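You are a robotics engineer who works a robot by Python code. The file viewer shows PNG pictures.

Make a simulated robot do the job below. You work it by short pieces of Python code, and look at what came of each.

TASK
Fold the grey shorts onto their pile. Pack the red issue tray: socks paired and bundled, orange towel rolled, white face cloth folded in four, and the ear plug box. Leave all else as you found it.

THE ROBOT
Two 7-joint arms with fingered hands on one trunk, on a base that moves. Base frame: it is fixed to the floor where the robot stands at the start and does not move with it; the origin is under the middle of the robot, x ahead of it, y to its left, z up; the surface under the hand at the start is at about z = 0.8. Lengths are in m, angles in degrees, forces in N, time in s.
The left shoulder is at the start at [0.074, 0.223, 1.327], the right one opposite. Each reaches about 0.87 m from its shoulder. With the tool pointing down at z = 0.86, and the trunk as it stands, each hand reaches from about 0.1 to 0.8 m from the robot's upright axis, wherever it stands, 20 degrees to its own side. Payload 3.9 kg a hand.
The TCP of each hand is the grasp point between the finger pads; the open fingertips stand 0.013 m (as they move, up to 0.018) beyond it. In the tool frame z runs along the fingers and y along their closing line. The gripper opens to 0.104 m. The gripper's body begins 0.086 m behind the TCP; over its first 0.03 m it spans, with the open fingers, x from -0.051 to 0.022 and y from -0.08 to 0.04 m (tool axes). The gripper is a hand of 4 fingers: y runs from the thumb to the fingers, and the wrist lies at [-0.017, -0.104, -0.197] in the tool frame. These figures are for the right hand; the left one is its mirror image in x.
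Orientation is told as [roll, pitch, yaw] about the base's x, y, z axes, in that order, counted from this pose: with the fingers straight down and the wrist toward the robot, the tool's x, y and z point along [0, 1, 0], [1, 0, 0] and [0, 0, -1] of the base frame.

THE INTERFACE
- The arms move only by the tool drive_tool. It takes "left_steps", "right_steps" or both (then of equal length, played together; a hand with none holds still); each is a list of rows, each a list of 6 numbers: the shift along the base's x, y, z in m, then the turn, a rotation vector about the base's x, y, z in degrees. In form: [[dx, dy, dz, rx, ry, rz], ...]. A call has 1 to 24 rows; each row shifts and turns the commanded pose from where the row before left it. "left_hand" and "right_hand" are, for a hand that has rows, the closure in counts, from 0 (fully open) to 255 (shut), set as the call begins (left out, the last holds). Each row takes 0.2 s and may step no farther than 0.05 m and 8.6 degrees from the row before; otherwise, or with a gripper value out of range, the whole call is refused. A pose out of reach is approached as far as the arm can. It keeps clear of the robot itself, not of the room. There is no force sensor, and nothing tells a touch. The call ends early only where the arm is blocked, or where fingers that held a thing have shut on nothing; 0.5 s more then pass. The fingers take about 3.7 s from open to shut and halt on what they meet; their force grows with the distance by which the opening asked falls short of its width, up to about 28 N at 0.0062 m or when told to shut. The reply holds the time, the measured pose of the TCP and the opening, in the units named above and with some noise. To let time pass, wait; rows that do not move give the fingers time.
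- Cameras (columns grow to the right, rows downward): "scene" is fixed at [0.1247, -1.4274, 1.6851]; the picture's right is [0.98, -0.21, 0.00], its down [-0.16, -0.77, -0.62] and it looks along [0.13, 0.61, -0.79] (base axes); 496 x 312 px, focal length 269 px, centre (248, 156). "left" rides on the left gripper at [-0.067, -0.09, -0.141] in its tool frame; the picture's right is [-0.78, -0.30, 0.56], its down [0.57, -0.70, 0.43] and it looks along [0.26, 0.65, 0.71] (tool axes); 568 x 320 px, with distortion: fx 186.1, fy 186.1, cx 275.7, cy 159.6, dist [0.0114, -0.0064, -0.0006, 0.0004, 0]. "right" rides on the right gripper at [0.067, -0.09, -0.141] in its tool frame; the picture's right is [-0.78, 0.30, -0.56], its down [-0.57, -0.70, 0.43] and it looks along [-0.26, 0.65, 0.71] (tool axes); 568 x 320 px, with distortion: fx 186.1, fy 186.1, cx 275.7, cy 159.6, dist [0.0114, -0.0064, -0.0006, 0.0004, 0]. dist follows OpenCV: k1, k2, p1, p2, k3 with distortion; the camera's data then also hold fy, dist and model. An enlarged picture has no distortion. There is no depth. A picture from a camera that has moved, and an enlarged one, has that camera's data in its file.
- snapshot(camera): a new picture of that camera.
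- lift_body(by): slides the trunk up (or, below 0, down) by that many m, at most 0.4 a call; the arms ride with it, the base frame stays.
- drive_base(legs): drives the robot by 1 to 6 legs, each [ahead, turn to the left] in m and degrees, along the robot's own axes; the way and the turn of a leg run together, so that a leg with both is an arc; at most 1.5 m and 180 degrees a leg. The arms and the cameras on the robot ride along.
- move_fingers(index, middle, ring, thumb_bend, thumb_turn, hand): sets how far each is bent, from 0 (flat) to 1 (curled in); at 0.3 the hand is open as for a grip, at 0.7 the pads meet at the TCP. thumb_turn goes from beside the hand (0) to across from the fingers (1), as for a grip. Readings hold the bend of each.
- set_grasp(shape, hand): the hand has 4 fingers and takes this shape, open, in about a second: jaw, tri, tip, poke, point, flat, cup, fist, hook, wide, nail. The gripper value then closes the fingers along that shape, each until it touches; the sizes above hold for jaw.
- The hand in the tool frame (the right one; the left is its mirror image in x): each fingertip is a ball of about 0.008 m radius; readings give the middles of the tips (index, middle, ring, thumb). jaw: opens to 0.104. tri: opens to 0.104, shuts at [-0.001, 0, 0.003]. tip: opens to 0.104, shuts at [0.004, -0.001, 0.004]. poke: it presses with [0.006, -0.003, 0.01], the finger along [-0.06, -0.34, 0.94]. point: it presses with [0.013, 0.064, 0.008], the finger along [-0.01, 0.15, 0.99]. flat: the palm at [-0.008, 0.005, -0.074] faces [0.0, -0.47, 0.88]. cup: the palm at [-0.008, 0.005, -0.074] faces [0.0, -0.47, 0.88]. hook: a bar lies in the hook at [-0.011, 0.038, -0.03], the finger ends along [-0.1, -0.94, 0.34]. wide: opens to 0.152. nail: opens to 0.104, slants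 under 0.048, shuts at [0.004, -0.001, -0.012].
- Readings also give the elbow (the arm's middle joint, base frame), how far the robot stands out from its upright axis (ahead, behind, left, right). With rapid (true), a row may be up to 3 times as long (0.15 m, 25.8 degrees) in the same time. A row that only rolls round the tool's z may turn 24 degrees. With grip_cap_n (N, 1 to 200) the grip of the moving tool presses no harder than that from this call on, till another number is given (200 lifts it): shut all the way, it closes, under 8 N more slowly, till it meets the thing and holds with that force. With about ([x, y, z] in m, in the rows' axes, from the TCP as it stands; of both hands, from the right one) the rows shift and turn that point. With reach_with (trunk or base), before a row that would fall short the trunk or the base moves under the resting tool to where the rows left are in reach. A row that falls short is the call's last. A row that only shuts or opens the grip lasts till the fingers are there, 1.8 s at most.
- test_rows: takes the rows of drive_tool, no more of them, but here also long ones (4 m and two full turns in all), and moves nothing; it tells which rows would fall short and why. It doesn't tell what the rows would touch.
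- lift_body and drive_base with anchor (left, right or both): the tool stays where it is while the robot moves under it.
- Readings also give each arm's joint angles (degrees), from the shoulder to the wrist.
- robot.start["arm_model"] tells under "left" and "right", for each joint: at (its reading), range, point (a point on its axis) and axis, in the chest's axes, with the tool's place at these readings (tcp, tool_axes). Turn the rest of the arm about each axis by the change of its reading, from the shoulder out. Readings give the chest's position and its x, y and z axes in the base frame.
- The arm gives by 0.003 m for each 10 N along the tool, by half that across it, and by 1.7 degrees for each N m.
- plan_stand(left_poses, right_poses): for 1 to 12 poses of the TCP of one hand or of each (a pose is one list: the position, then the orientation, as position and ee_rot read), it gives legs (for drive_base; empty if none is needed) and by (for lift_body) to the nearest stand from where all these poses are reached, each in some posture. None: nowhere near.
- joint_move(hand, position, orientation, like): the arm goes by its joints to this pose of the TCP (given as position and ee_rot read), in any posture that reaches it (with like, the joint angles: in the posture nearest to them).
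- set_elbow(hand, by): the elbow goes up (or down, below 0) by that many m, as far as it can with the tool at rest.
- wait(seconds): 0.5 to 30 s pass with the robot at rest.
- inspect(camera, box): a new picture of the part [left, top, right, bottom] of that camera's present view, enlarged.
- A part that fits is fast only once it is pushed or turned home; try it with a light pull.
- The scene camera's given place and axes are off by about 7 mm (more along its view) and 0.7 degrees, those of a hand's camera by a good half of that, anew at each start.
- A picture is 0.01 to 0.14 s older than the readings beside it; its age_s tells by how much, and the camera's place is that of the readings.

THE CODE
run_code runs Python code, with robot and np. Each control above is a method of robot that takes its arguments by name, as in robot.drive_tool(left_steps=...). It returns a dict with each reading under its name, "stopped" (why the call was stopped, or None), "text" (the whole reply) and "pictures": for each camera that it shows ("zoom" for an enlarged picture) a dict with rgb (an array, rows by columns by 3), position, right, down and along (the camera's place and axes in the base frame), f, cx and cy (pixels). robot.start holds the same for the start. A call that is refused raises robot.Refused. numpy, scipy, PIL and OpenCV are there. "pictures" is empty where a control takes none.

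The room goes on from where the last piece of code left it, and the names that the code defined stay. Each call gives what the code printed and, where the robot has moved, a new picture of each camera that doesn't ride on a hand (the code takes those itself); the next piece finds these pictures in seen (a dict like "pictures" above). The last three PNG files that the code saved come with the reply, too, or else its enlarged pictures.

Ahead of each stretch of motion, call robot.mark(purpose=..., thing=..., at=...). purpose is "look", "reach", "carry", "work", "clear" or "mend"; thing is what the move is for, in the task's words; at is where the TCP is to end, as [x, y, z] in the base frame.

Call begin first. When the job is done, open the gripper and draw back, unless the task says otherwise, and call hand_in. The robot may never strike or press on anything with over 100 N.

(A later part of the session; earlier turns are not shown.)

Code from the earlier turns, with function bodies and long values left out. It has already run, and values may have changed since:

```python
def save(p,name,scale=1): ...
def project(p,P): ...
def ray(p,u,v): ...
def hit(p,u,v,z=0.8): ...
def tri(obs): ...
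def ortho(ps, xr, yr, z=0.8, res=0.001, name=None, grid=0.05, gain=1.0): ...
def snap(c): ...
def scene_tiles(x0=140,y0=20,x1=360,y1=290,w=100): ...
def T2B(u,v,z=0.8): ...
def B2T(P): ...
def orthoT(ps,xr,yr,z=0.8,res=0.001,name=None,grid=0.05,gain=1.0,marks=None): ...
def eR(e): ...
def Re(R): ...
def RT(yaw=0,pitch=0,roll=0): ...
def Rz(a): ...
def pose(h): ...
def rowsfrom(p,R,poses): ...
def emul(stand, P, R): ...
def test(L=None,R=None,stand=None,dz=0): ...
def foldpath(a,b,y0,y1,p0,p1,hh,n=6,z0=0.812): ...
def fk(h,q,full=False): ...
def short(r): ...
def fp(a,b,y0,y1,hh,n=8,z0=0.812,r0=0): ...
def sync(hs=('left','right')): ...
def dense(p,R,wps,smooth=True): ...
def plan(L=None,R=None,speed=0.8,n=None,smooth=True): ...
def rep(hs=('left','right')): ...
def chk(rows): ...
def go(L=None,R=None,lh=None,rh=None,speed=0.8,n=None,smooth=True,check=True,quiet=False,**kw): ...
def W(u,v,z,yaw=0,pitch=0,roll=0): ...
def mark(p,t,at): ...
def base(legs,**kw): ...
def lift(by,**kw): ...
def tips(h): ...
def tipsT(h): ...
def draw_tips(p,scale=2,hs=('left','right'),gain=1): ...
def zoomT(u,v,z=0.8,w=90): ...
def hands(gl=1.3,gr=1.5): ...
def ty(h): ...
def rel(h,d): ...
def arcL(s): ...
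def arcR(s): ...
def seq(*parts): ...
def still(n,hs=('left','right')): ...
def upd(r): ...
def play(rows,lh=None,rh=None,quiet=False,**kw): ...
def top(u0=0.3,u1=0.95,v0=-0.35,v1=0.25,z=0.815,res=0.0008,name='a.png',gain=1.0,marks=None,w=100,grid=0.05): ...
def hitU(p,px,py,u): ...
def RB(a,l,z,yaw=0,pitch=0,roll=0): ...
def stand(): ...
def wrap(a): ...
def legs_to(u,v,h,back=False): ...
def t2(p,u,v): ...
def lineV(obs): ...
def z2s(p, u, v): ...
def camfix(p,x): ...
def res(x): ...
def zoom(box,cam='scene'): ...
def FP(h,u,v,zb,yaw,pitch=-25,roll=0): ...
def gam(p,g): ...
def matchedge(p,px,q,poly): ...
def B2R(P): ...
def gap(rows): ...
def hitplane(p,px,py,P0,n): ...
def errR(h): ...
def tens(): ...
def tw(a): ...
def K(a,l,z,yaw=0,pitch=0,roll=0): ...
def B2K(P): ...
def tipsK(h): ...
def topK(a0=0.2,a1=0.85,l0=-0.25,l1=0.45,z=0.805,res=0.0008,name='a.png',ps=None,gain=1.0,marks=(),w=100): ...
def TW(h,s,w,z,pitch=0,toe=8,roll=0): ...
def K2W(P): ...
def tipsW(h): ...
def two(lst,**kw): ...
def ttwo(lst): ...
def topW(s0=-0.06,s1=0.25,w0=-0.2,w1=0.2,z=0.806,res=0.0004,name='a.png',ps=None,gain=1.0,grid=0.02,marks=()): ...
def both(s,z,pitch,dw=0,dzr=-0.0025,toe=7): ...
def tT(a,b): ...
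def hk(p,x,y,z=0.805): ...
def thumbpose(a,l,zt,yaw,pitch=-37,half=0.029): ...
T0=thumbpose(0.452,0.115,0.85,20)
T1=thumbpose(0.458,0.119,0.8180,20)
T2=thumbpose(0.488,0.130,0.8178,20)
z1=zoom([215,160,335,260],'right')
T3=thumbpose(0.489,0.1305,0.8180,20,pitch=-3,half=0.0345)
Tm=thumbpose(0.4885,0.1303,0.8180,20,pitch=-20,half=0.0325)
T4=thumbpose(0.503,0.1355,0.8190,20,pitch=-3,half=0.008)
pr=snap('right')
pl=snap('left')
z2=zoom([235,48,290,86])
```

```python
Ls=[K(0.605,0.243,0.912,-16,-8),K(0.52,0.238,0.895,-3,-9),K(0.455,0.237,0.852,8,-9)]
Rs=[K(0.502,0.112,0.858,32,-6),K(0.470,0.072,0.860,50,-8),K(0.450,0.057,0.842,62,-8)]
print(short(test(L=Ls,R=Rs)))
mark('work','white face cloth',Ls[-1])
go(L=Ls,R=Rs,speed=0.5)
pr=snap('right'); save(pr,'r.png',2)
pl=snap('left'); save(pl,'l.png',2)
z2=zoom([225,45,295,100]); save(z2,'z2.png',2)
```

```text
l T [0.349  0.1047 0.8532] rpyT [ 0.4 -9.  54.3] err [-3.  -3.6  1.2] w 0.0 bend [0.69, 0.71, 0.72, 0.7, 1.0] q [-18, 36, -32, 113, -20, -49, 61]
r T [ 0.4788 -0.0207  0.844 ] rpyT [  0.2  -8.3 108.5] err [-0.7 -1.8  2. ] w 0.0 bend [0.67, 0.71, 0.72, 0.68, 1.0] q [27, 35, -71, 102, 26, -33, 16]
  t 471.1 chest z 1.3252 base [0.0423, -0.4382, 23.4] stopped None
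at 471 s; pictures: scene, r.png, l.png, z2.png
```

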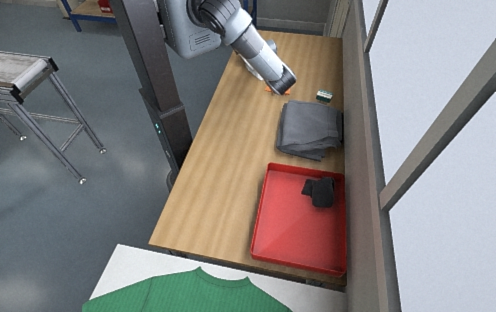

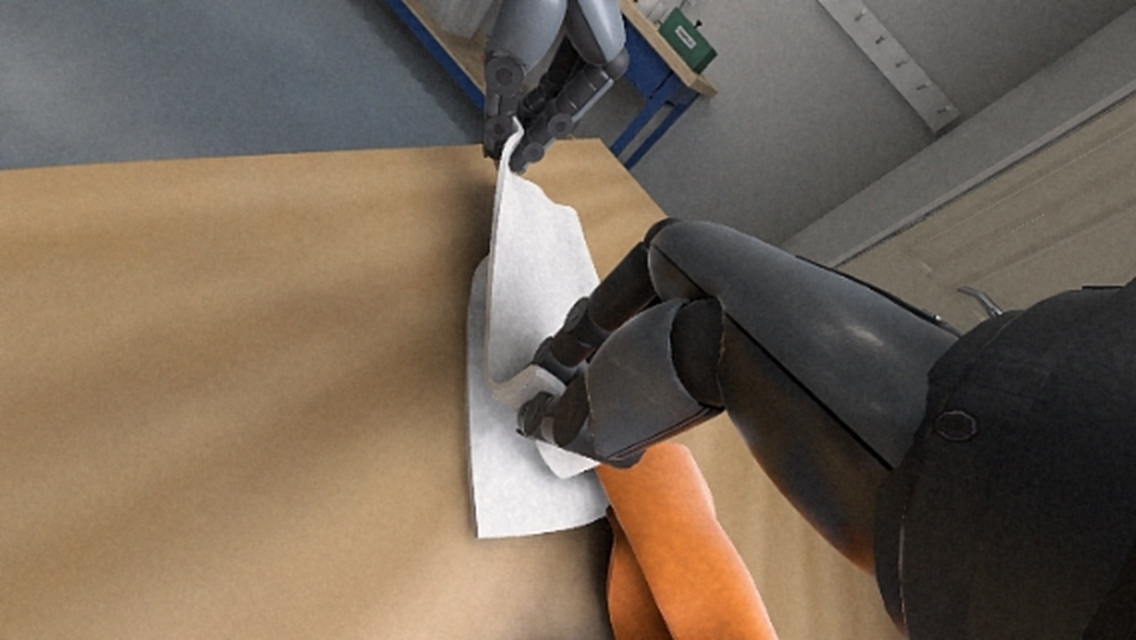

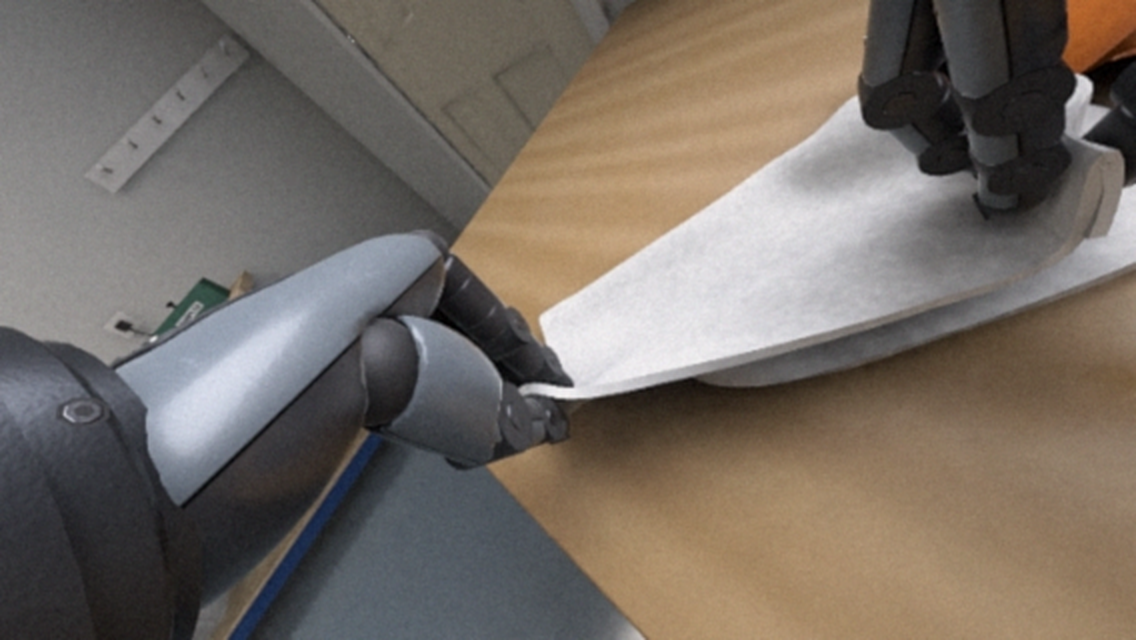

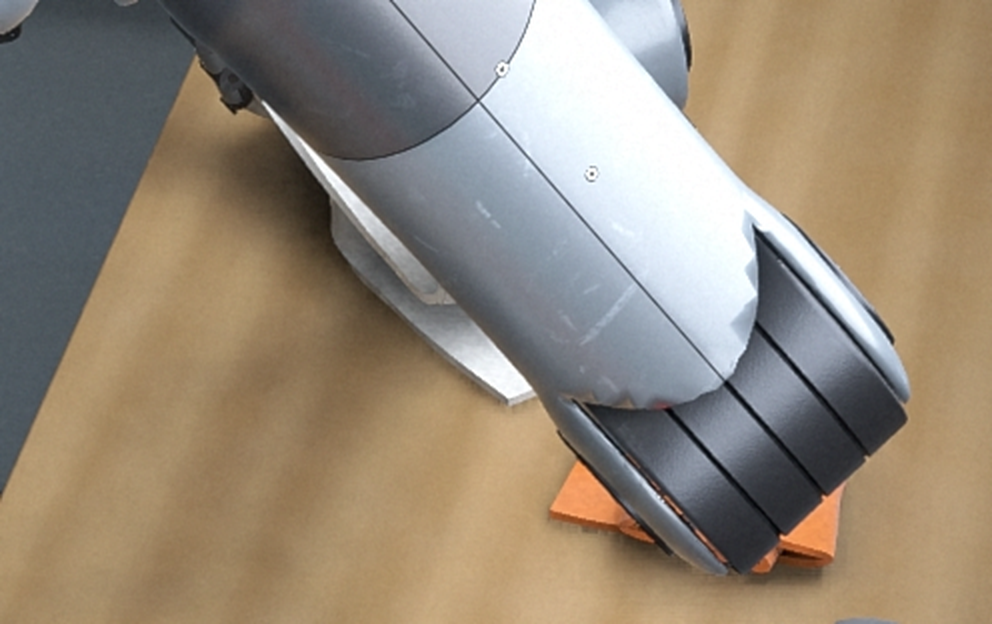

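```python
topK(0.36,0.66,-0.08,0.34,0.808,res=0.0004,name='a.png',ps=[pr])
topK(0.36,0.66,-0.08,0.34,0.808,res=0.0004,name='b.png',ps=[pl])
z1=zoom([215,130,345,280],'right'); save(z1,'z1.png',2)
print(np.round(tipsK('right'),4)); print(np.round(tipsK('left'),4))
```

```text
[[0.4447 0.065  0.8406]
 [0.4601 0.0554 0.8404]
 [0.4737 0.043  0.8432]
 [0.4409 0.0441 0.8374]]
[[0.4557 0.2309 0.8494]
 [0.4526 0.2485 0.849 ]
 [0.447  0.2656 0.8527]
 [0.4422 0.2374 0.8479]]
at 471 s; pictures: a.png, b.png, z1.png
```

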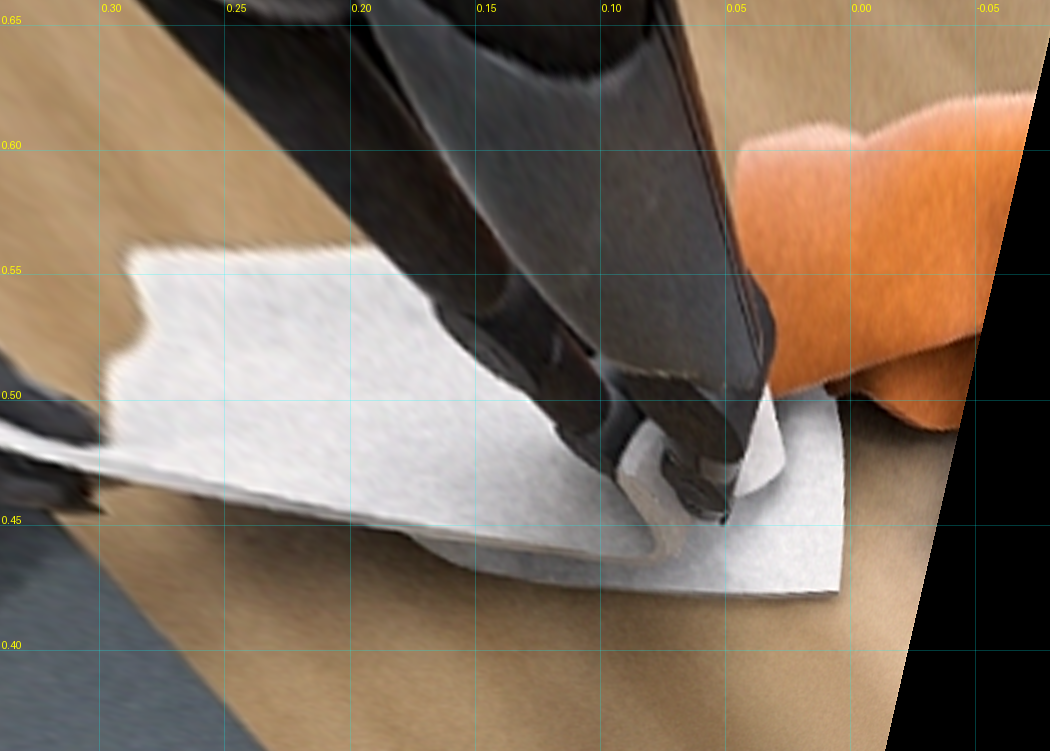

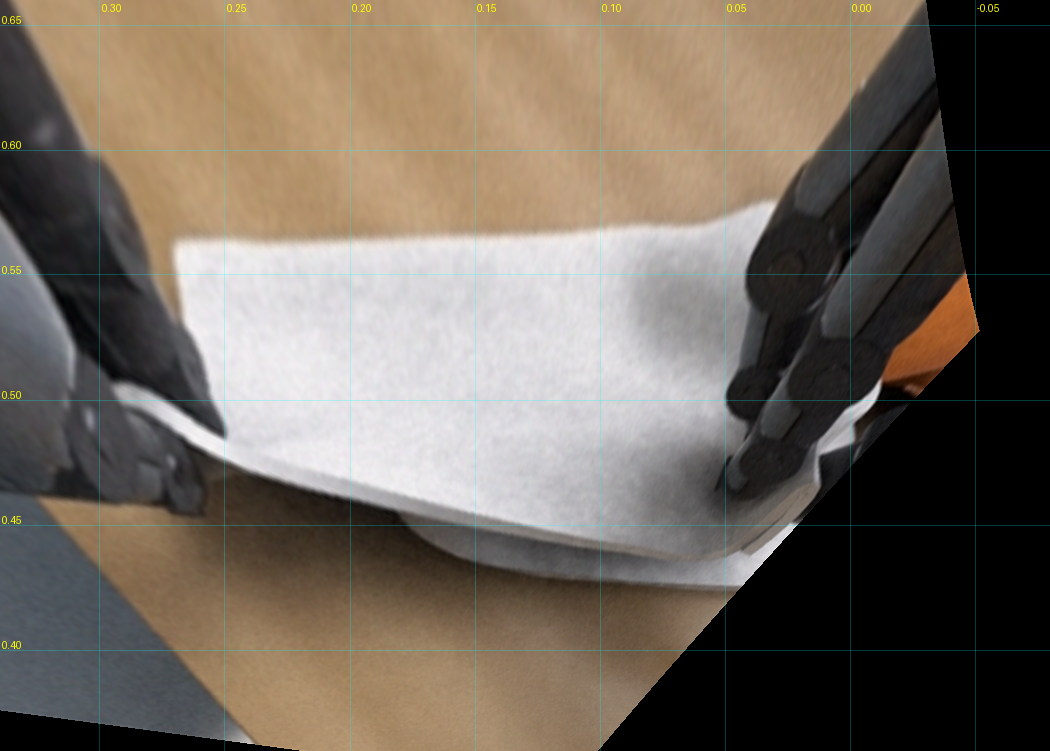

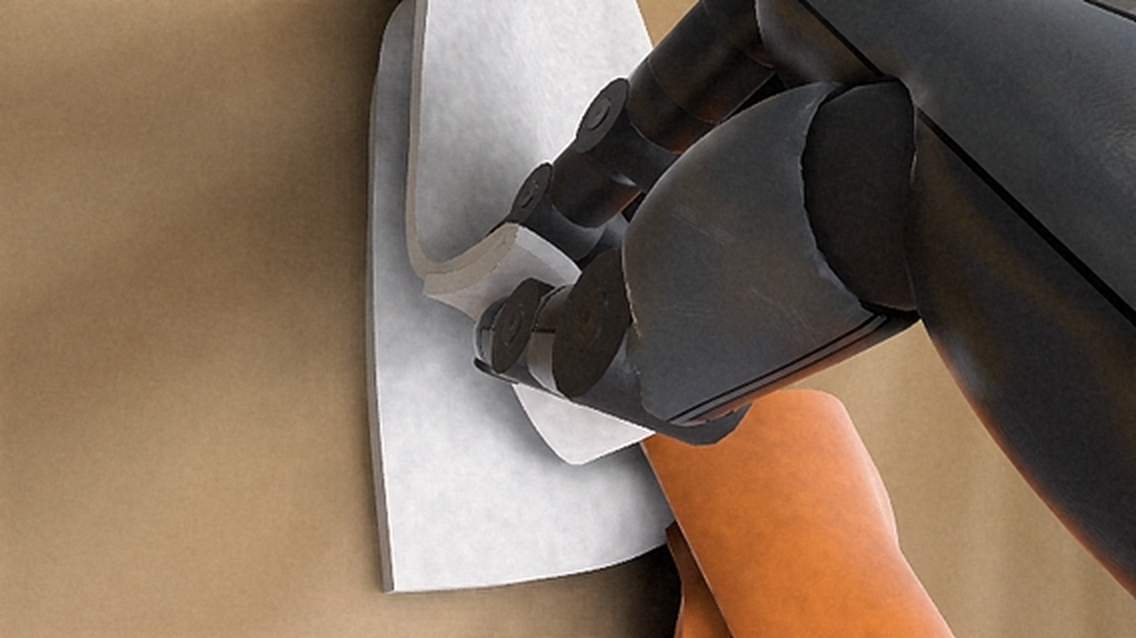

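```python
go(L=[K(0.446,0.241,0.824,8,-9)],R=[K(0.451,0.058,0.8245,62,-6)],speed=0.35,quiet=True)
La=K(0.432,0.239,0.828,8,-9); Ra=K(0.4425,0.042,0.8245,62,-4)
mark('clear','white face cloth',Ra)
go(L=[La],R=[Ra],lh=150,rh=150,n=7,quiet=True)
Ls=[K(0.425,0.25,0.87,5,-10),K(0.43,0.31,0.93,-25,-12)]
Rs=[K(0.44,0.04,0.87,55,-8),K(0.42,0.0,0.93,25,-12)]
go(L=Ls,R=Rs,speed=0.8)
pr=snap('right'); pl=snap('left'); hands()
topK(0.36,0.66,-0.08,0.34,0.812,res=0.0004,name='a.png',ps=[pr])
topK(0.36,0.66,-0.08,0.34,0.812,res=0.0004,name='b.png',ps=[pl])
```

```text
l T [0.2789 0.1371 0.9311] rpyT [  0.3 -11.9  21.6] err [-2.8 -3.   1.1] w 0.0424 bend [0.53, 0.53, 0.54, 0.54, 1.0] q [-28, 79, -21, 123, 10, -12, 48]
r T [ 0.5006 -0.082   0.9319] rpyT [  0.2 -12.   71.4] err [ 0.1 -2.2  1.9] w 0.0424 bend [0.53, 0.54, 0.54, 0.55, 1.0] q [1, 32, -58, 122, -17, -58, 48]
  t 475.5 chest z 1.3258 base [0.0423, -0.4382, 23.4] stopped None
at 475 s; pictures: scene, h.png, a.png, b.png
```

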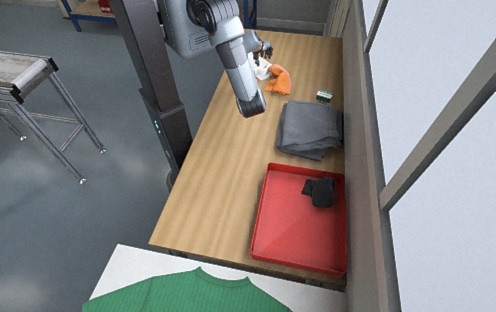

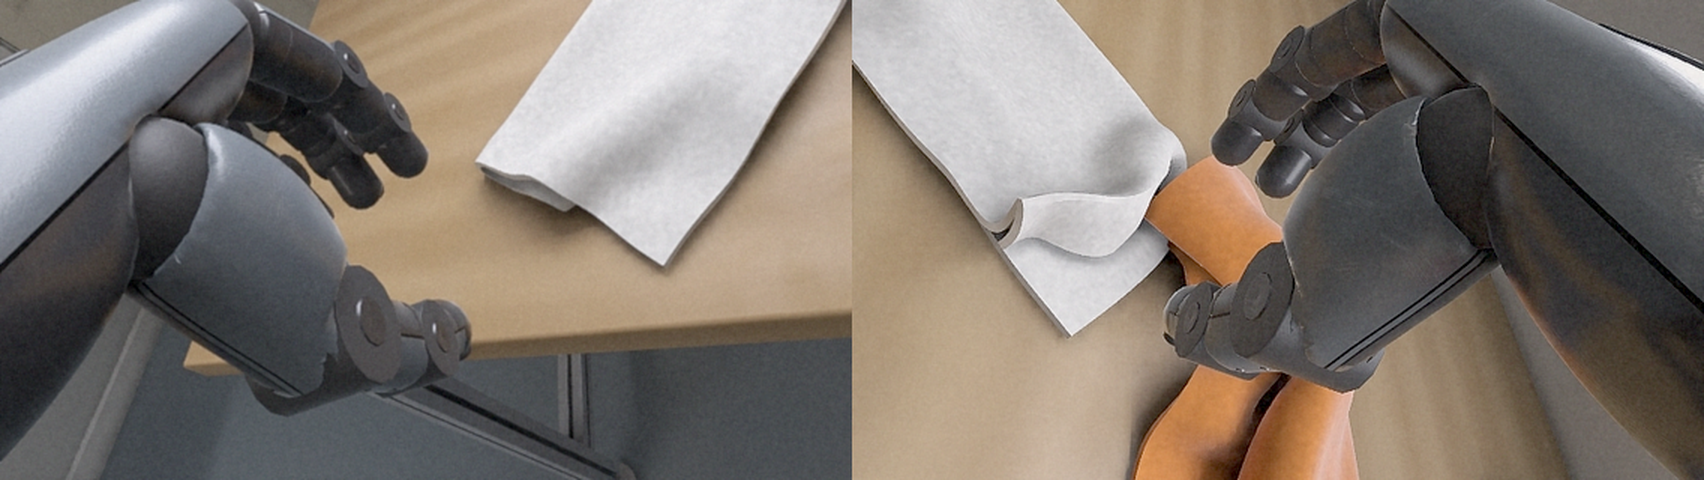

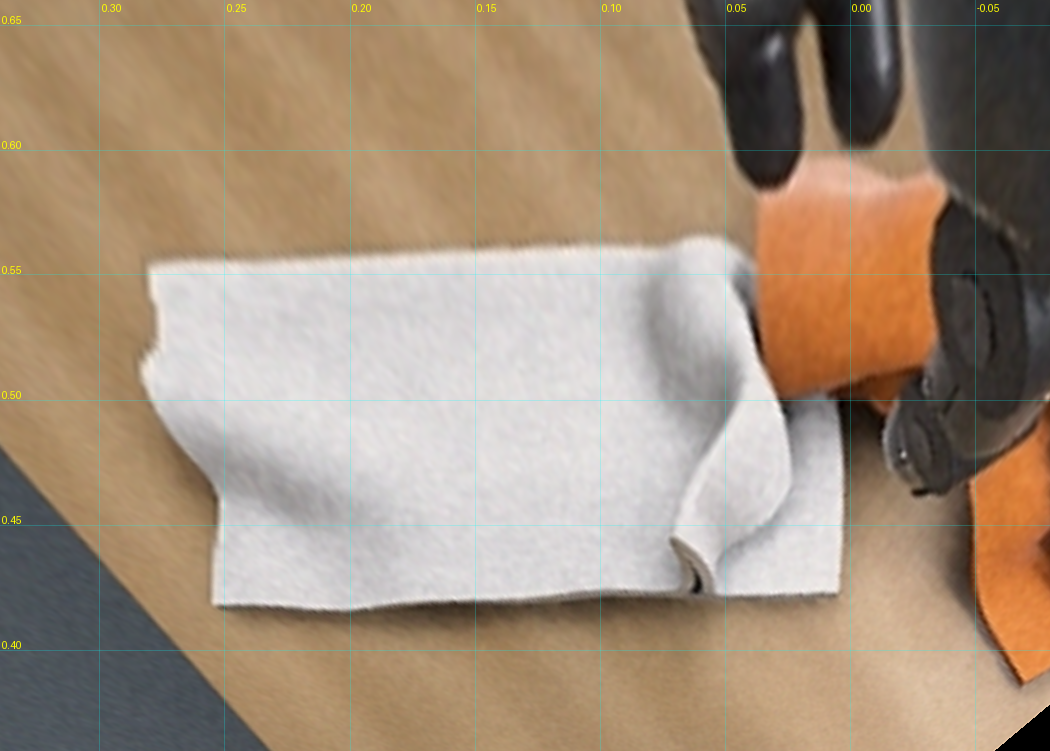

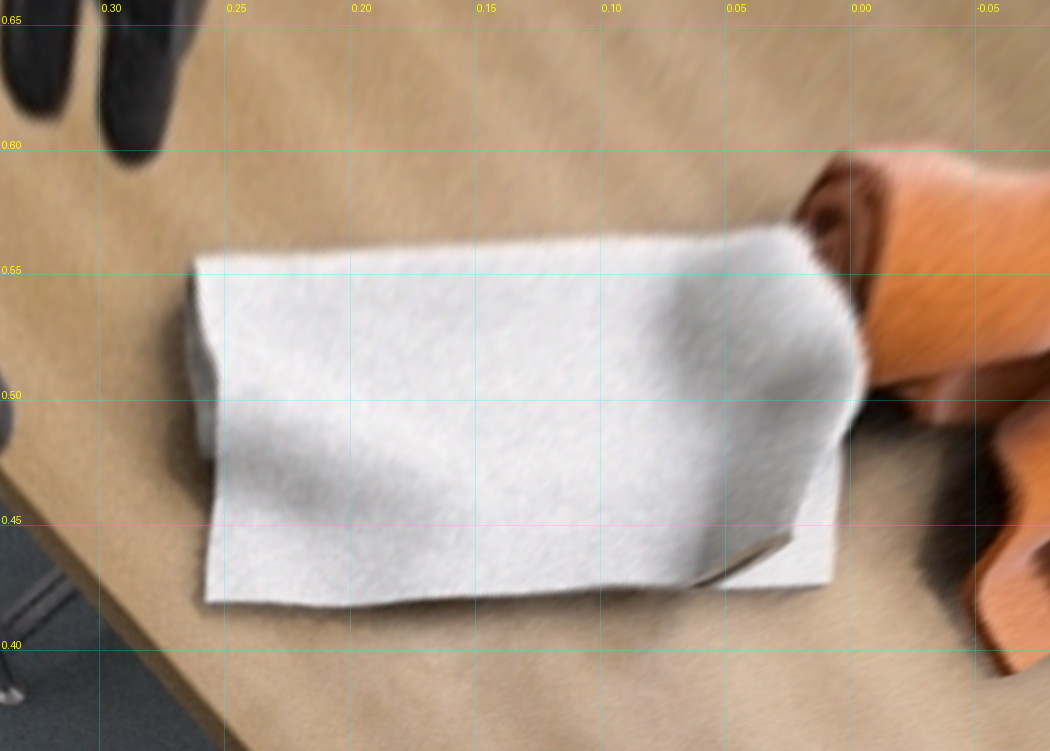

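```python
z1=zoom([70,90,230,200],'right'); save(z1,'z1.png',2)
z2=zoom([295,85,455,190],'left'); save(z2,'z2.png',2)
z3=zoom([245,55,300,100]); save(z3,'z3.png',2)
```

```text
at 475 s; pictures: z1.png, z2.png, z3.png
```

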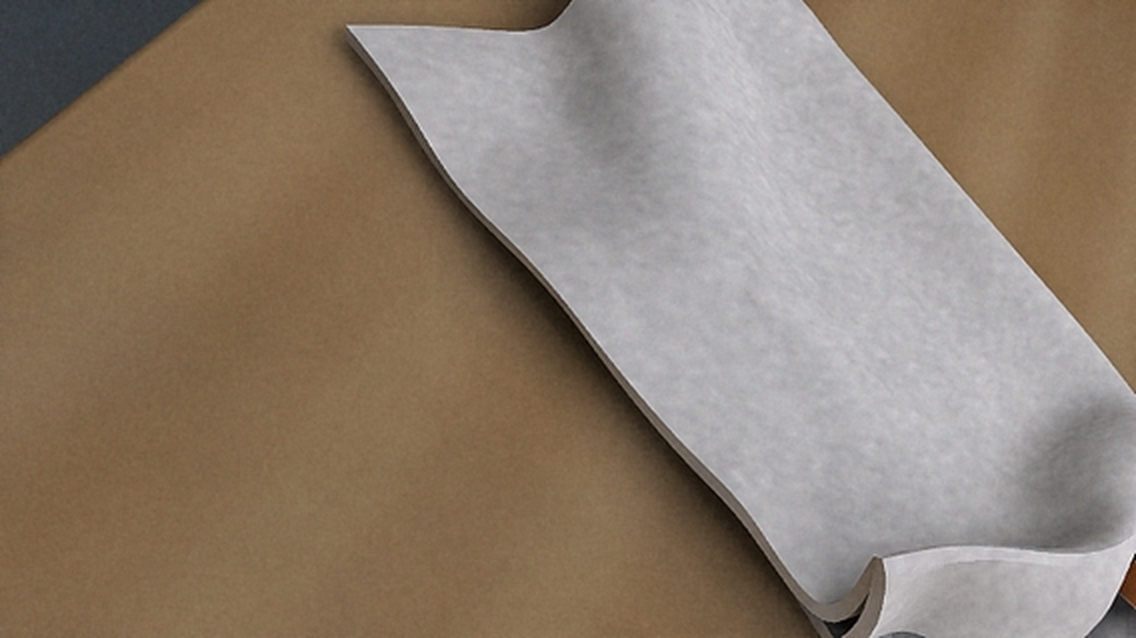

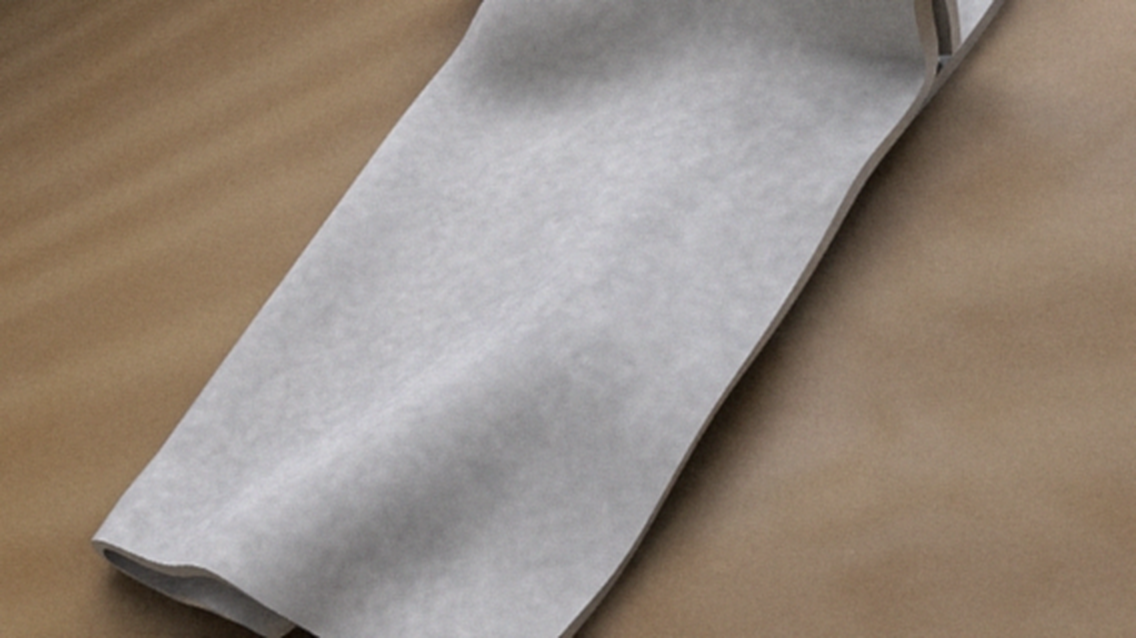

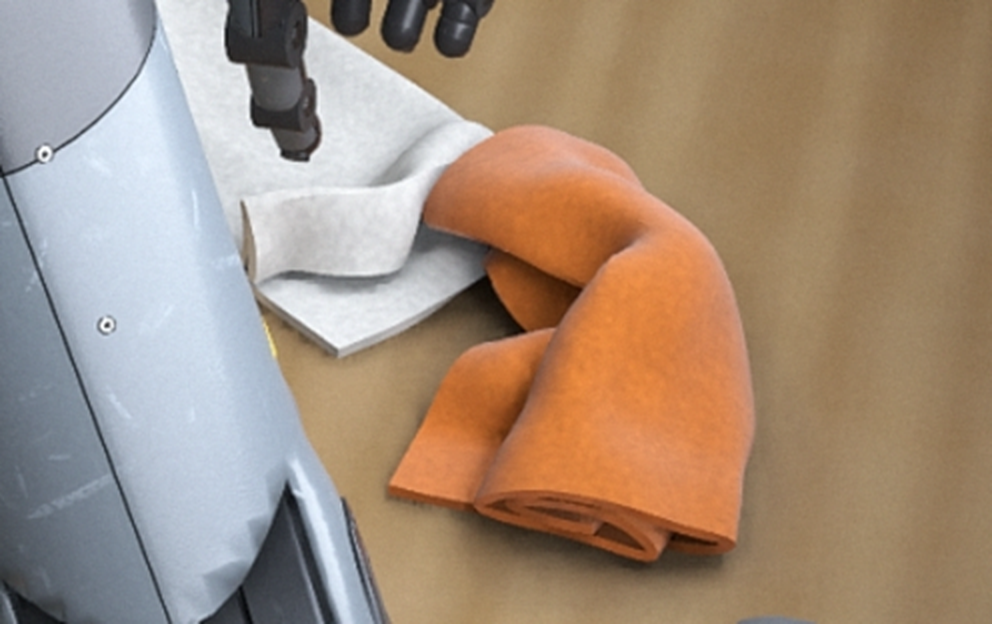

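```python
Lh=K(0.50,0.285,0.865,-85,-25); Rh=K(0.44,0.012,0.85,72,2)
print(short(test(L=[Lh,K(0.50,0.25,0.834,-85,-33),K(0.50,0.14,0.93,-85,-12),K(0.50,0.03,0.845,-85,10)],R=[Rh,K(0.44,0.064,0.825,72,5),K(0.438,0.01,0.82,72,5),K(0.40,-0.12,0.92,40,-10)])))
mark('reach','white face cloth',Lh)
go(L=[Lh],R=[Rh],lh=135,rh=255,speed=0.8)
pr=snap('right'); pl=snap('left'); save(pl,'l.png',2); save(pr,'r.png',2)
```

```text
l T [0.3453 0.1692 0.8665] rpyT [  0.3 -25.  -38.3] err [-2.5 -4.7  1.5] w 0.0481 bend [0.51, 0.51, 0.51, 0.52, 1.0] q [37, 62, -83, 58, -9, 66, 46]
r T [ 0.5044 -0.0596  0.8519] rpyT [  0.    1.8 118.7] err [-1.  -2.7  1.9] w 0.0 bend [0.7, 0.71, 0.71, 0.7, 1.0] q [35, 41, -73, 107, 45, -42, 1]
  t 478.0 chest z 1.3258 base [0.0423, -0.4382, 23.4] stopped None
at 478 s; pictures: scene, l.png, r.png
```

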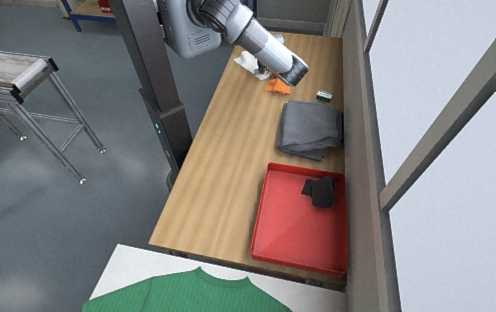

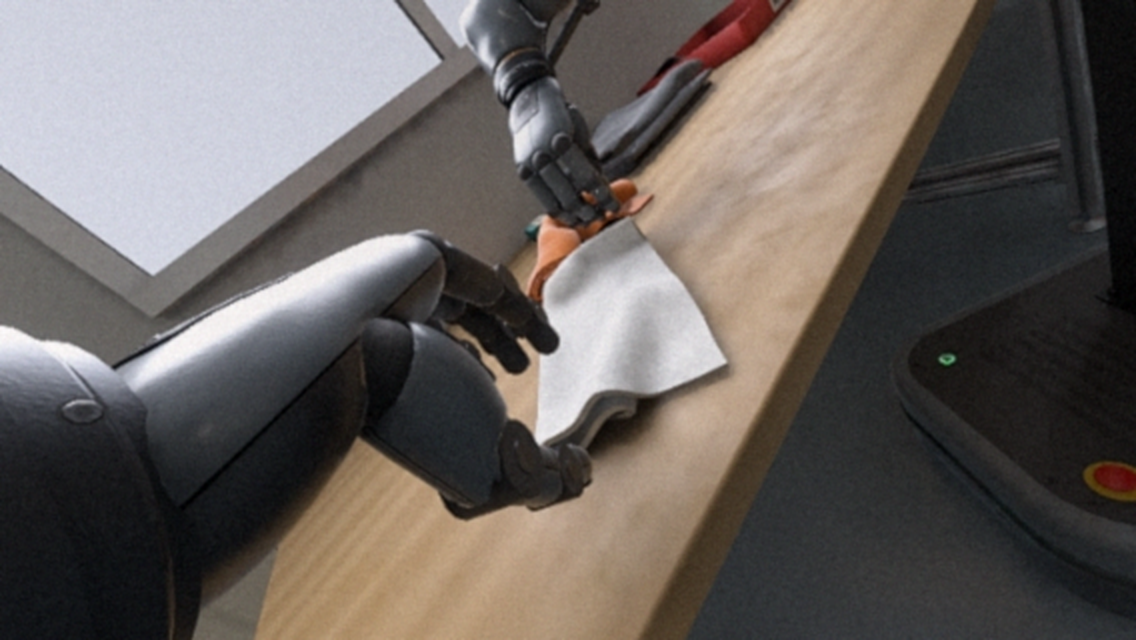

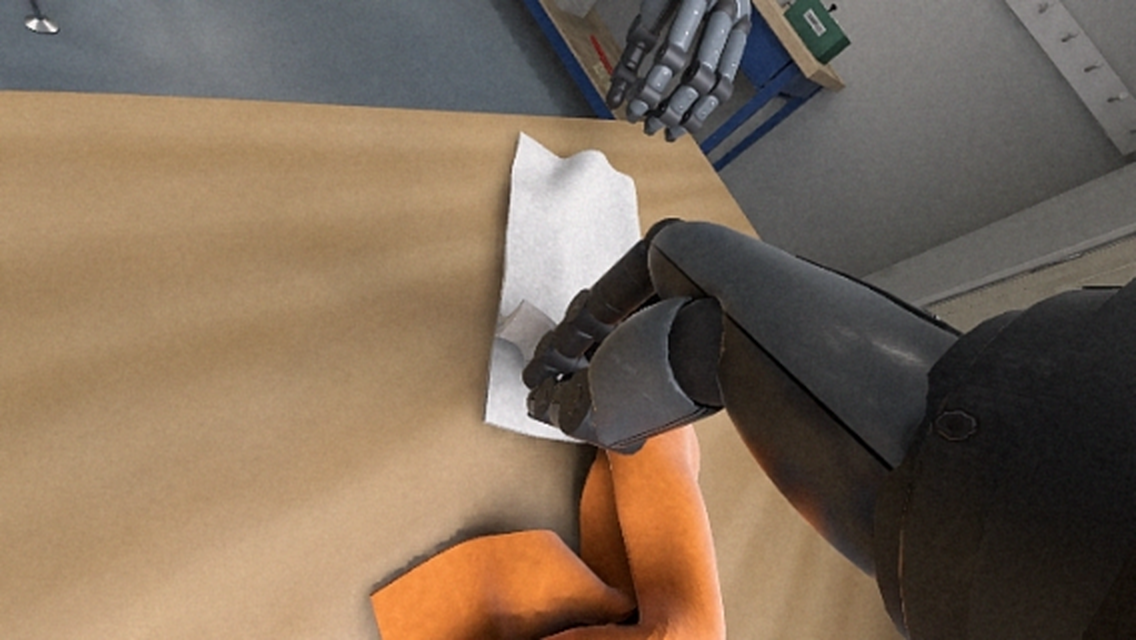

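```python
z1=zoom([255,165,375,245],'left'); save(z1,'z1.png',2)
for nm,(x,y) in dict(B=(727,366),foldtip=(636,412),arch=(605,425),N=(540,445)).items():
    print(nm,np.round(B2K(hit(pl,x/2,y/2,0.808)),3))
```

```text
B [0.424 0.258 0.808]
foldtip [0.48  0.257 0.808]
arch [0.502 0.255 0.808]
N [0.555 0.242 0.808]
at 478 s; pictures: z1.png
```

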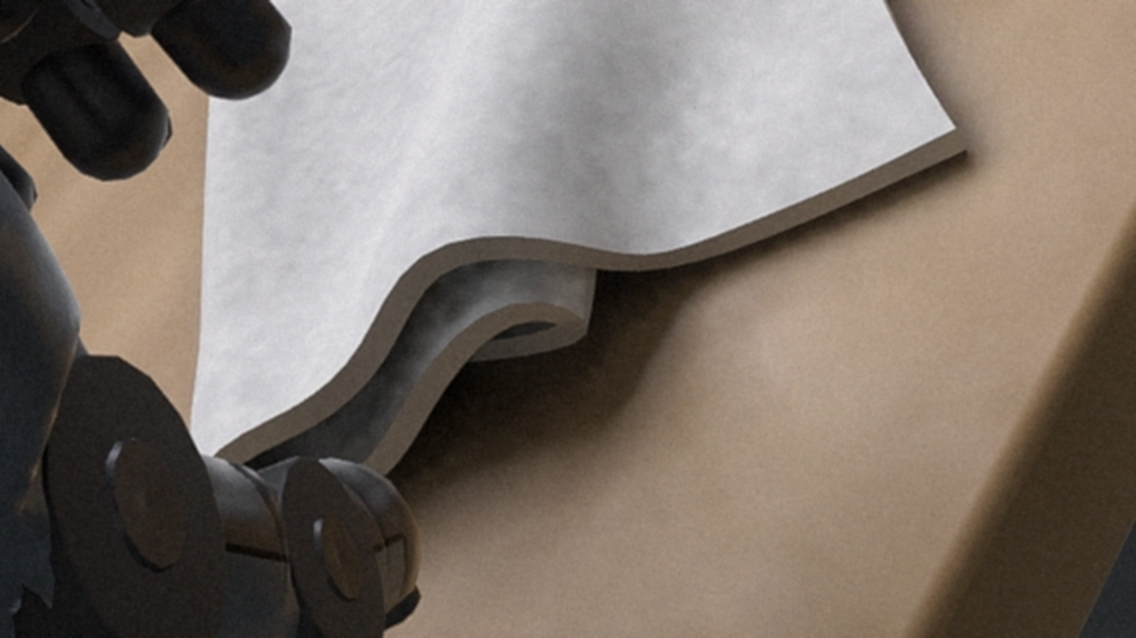

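```python
Ta=thumbpose(0.508,0.290,0.8150,-85,pitch=-33,half=0.032); Tb=thumbpose(0.512,0.246,0.8150,-85,pitch=-33,half=0.032)
mark('reach','white face cloth',Tb)
go(L=[Ta],speed=0.5,quiet=True)
go(L=[Tb],speed=0.3)
print(np.round(tipsK('left'),4))
z1=zoom([225,140,385,260],'left'); save(z1,'z1.png',2)
pr=snap('right'); z2=zoom([230,20,360,130],'right'); save(z2,'z2.png',2)
```

```text
l T [0.4013 0.1354 0.8351] rpyT [  0.5 -32.9 -38.5] err [-3.4 -4.6  1. ] w 0.0481 bend [0.51, 0.51, 0.51, 0.52, 1.0] q [36, 49, -82, 46, -5, 70, 42]
  t 480.6 chest z 1.3259 base [0.0423, -0.4382, 23.4] stopped None
[[0.5012 0.1895 0.8487]
 [0.5219 0.1922 0.8489]
 [0.5428 0.1961 0.8522]
 [0.5065 0.2457 0.8151]]
at 481 s; pictures: scene, z1.png, z2.png
```

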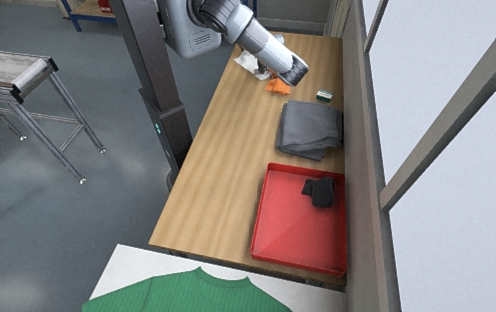

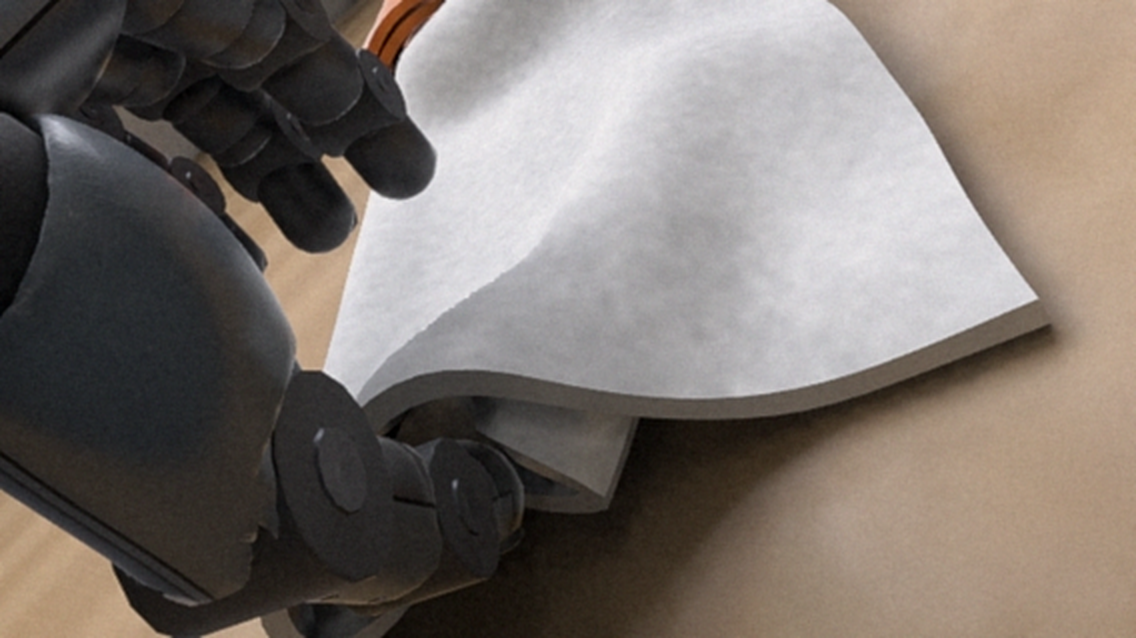

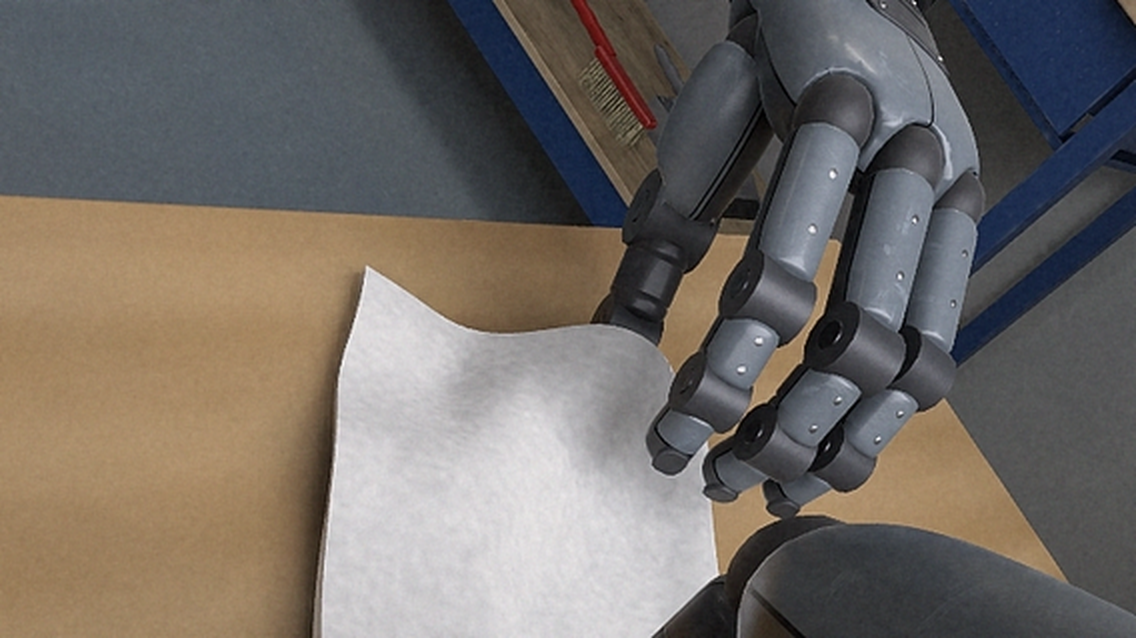

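```python
Tc=thumbpose(0.512,0.244,0.8152,-85,pitch=-16,half=0.032); Td=thumbpose(0.513,0.233,0.8175,-85,pitch=-16,half=0.008)
go(L=[Tc],speed=0.5,quiet=True)
go(L=[Td],lh=255,n=9,grip_cap_n=9)
print(np.round(tipsK('left'),4))
z1=zoom([225,140,385,260],'left'); save(z1,'z1.png',2)
z2=zoom([230,20,360,130],'right'); save(z2,'z2.png',2)
```

```text
l T [0.3971 0.1398 0.8234] rpyT [  0.6 -16.2 -38.4] err [-3.1 -3.5  1.8] w 0.0 bend [0.68, 0.7, 0.71, 0.69, 1.0] q [40, 56, -86, 60, -16, 52, 52]
  t 484.2 chest z 1.3259 base [0.0423, -0.4382, 23.4] stopped None
[[0.502  0.2192 0.8202]
 [0.5206 0.2204 0.8212]
 [0.539  0.226  0.8239]
 [0.5077 0.2409 0.8151]]
at 484 s; pictures: scene, z1.png, z2.png
```

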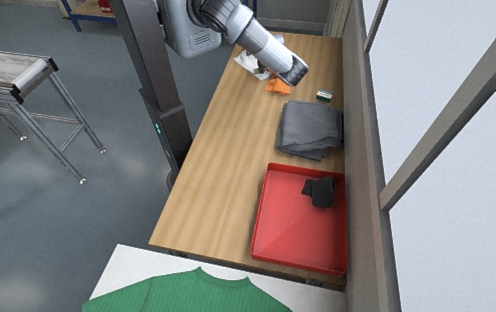

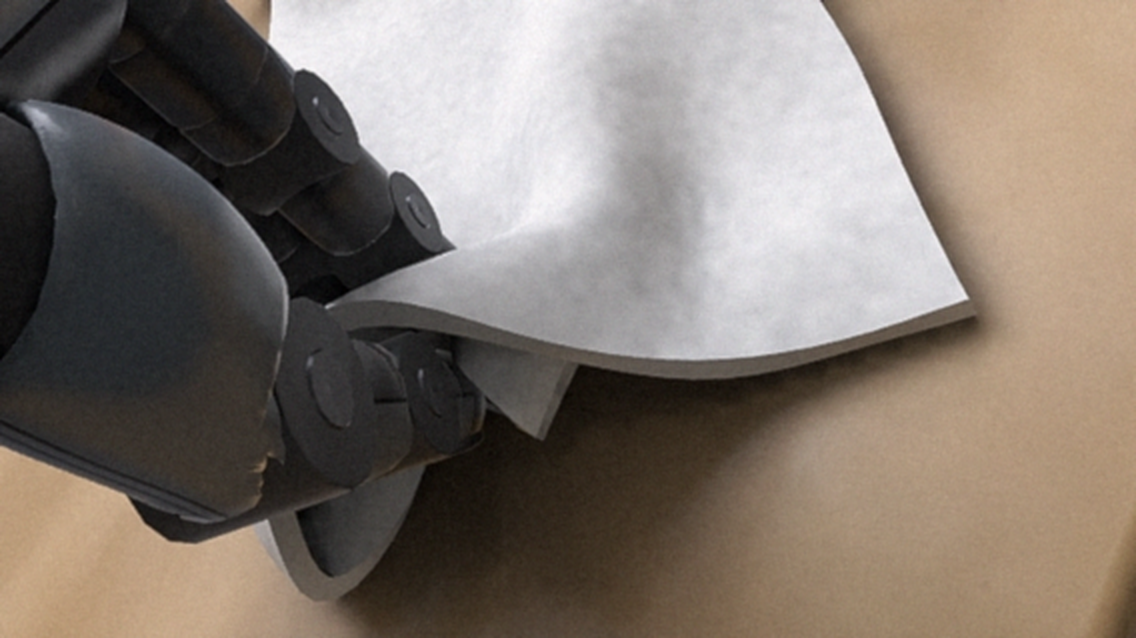

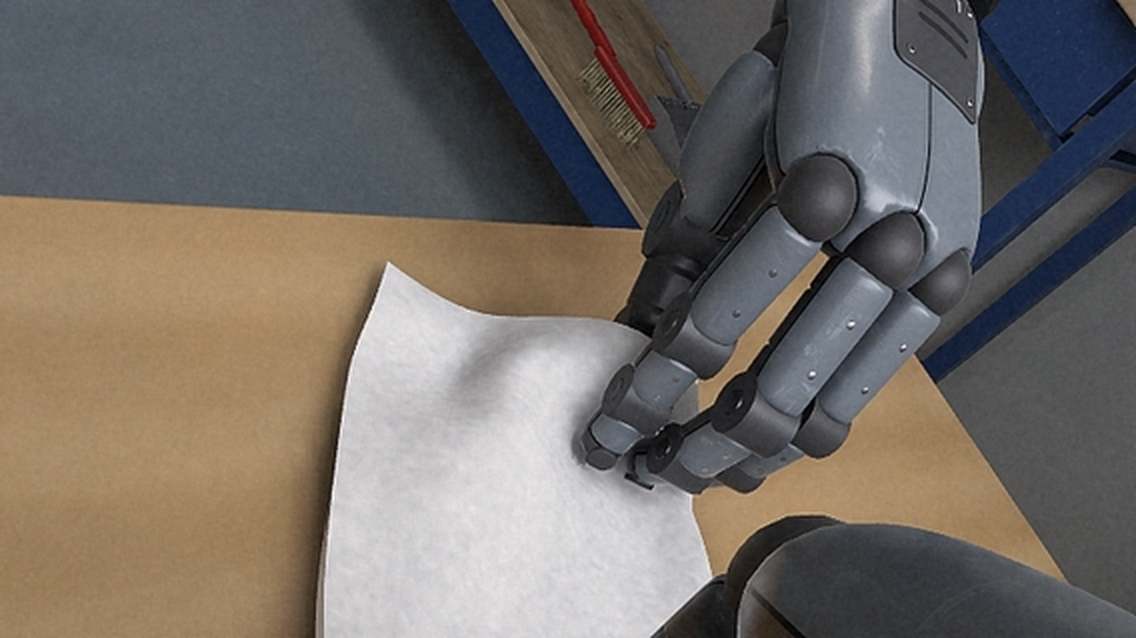

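```python
mark('work','white face cloth',K(0.438,0.010,0.821))
go(R=[K(0.440,0.030,0.836,72,4),K(0.440,0.062,0.829,72,5),K(0.440,0.064,0.8225,72,5)],speed=0.35,quiet=True)
z1=zoom([215,120,345,250],'right'); save(z1,'z1.png',2)
go(R=[K(0.438,0.040,0.8205,72,5),K(0.437,0.012,0.8195,72,5),K(0.432,0.0,0.85,70,2)],speed=0.3)
pr=snap('right'); save(pr,'r.png',2)
z2=zoom([225,50,295,105]); save(z2,'z2.png',2)
```

```text
r T [ 0.5073 -0.074   0.8514] rpyT [  0.2   1.7 116.6] err [-1.3 -2.9  1.4] w 0.0 bend [0.7, 0.71, 0.71, 0.7, 1.0] q [33, 44, -73, 109, 42, -42, 4]
  t 487.2 chest z 1.3258 base [0.0423, -0.4382, 23.4] stopped None
at 487 s; pictures: scene, z1.png, r.png, z2.png
```

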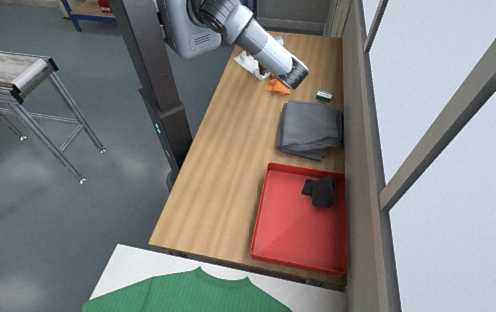

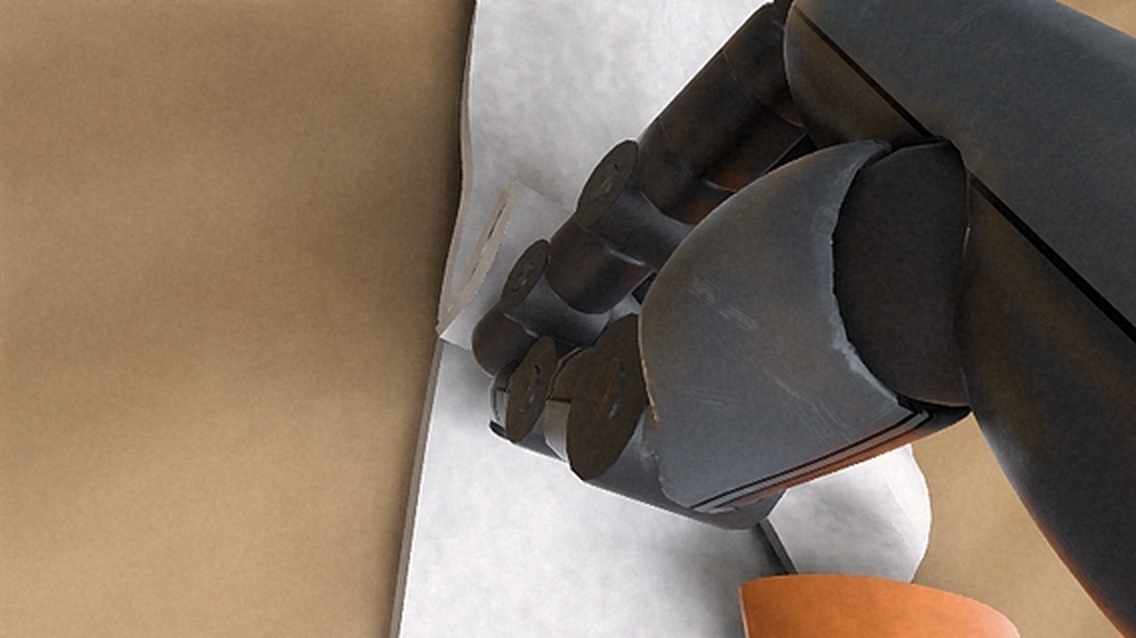

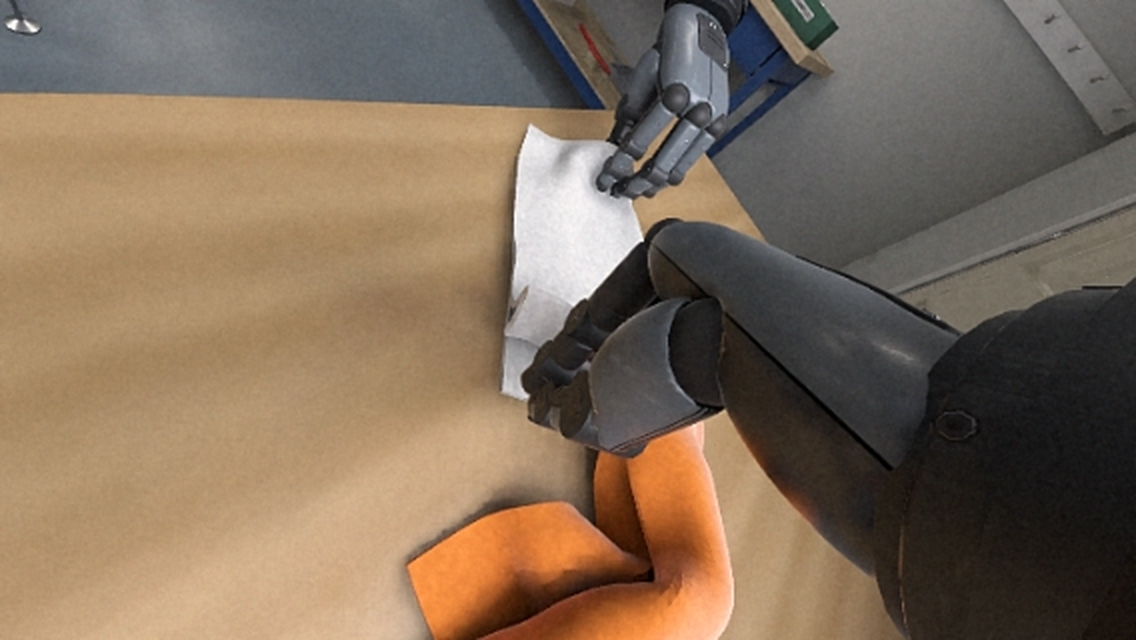

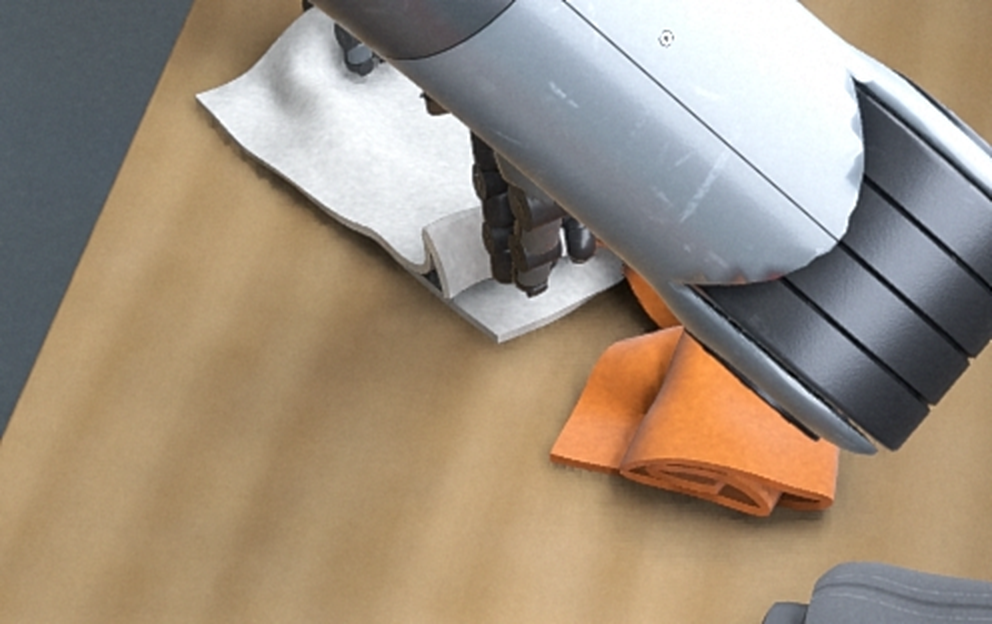

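```python
z1=zoom([235,125,305,195],'right'); save(z1,'z1.png',2)
z2=zoom([246,62,270,80]); save(z2,'z2.png',2)
z3=zoom([250,60,370,170],'left'); save(z3,'z3.png',2)
print(np.round(B2K(hit(pr,505/2,336/2,0.813)),3))
```

```text
[0.42  0.043 0.813]
at 487 s; pictures: z1.png, z2.png, z3.png
```

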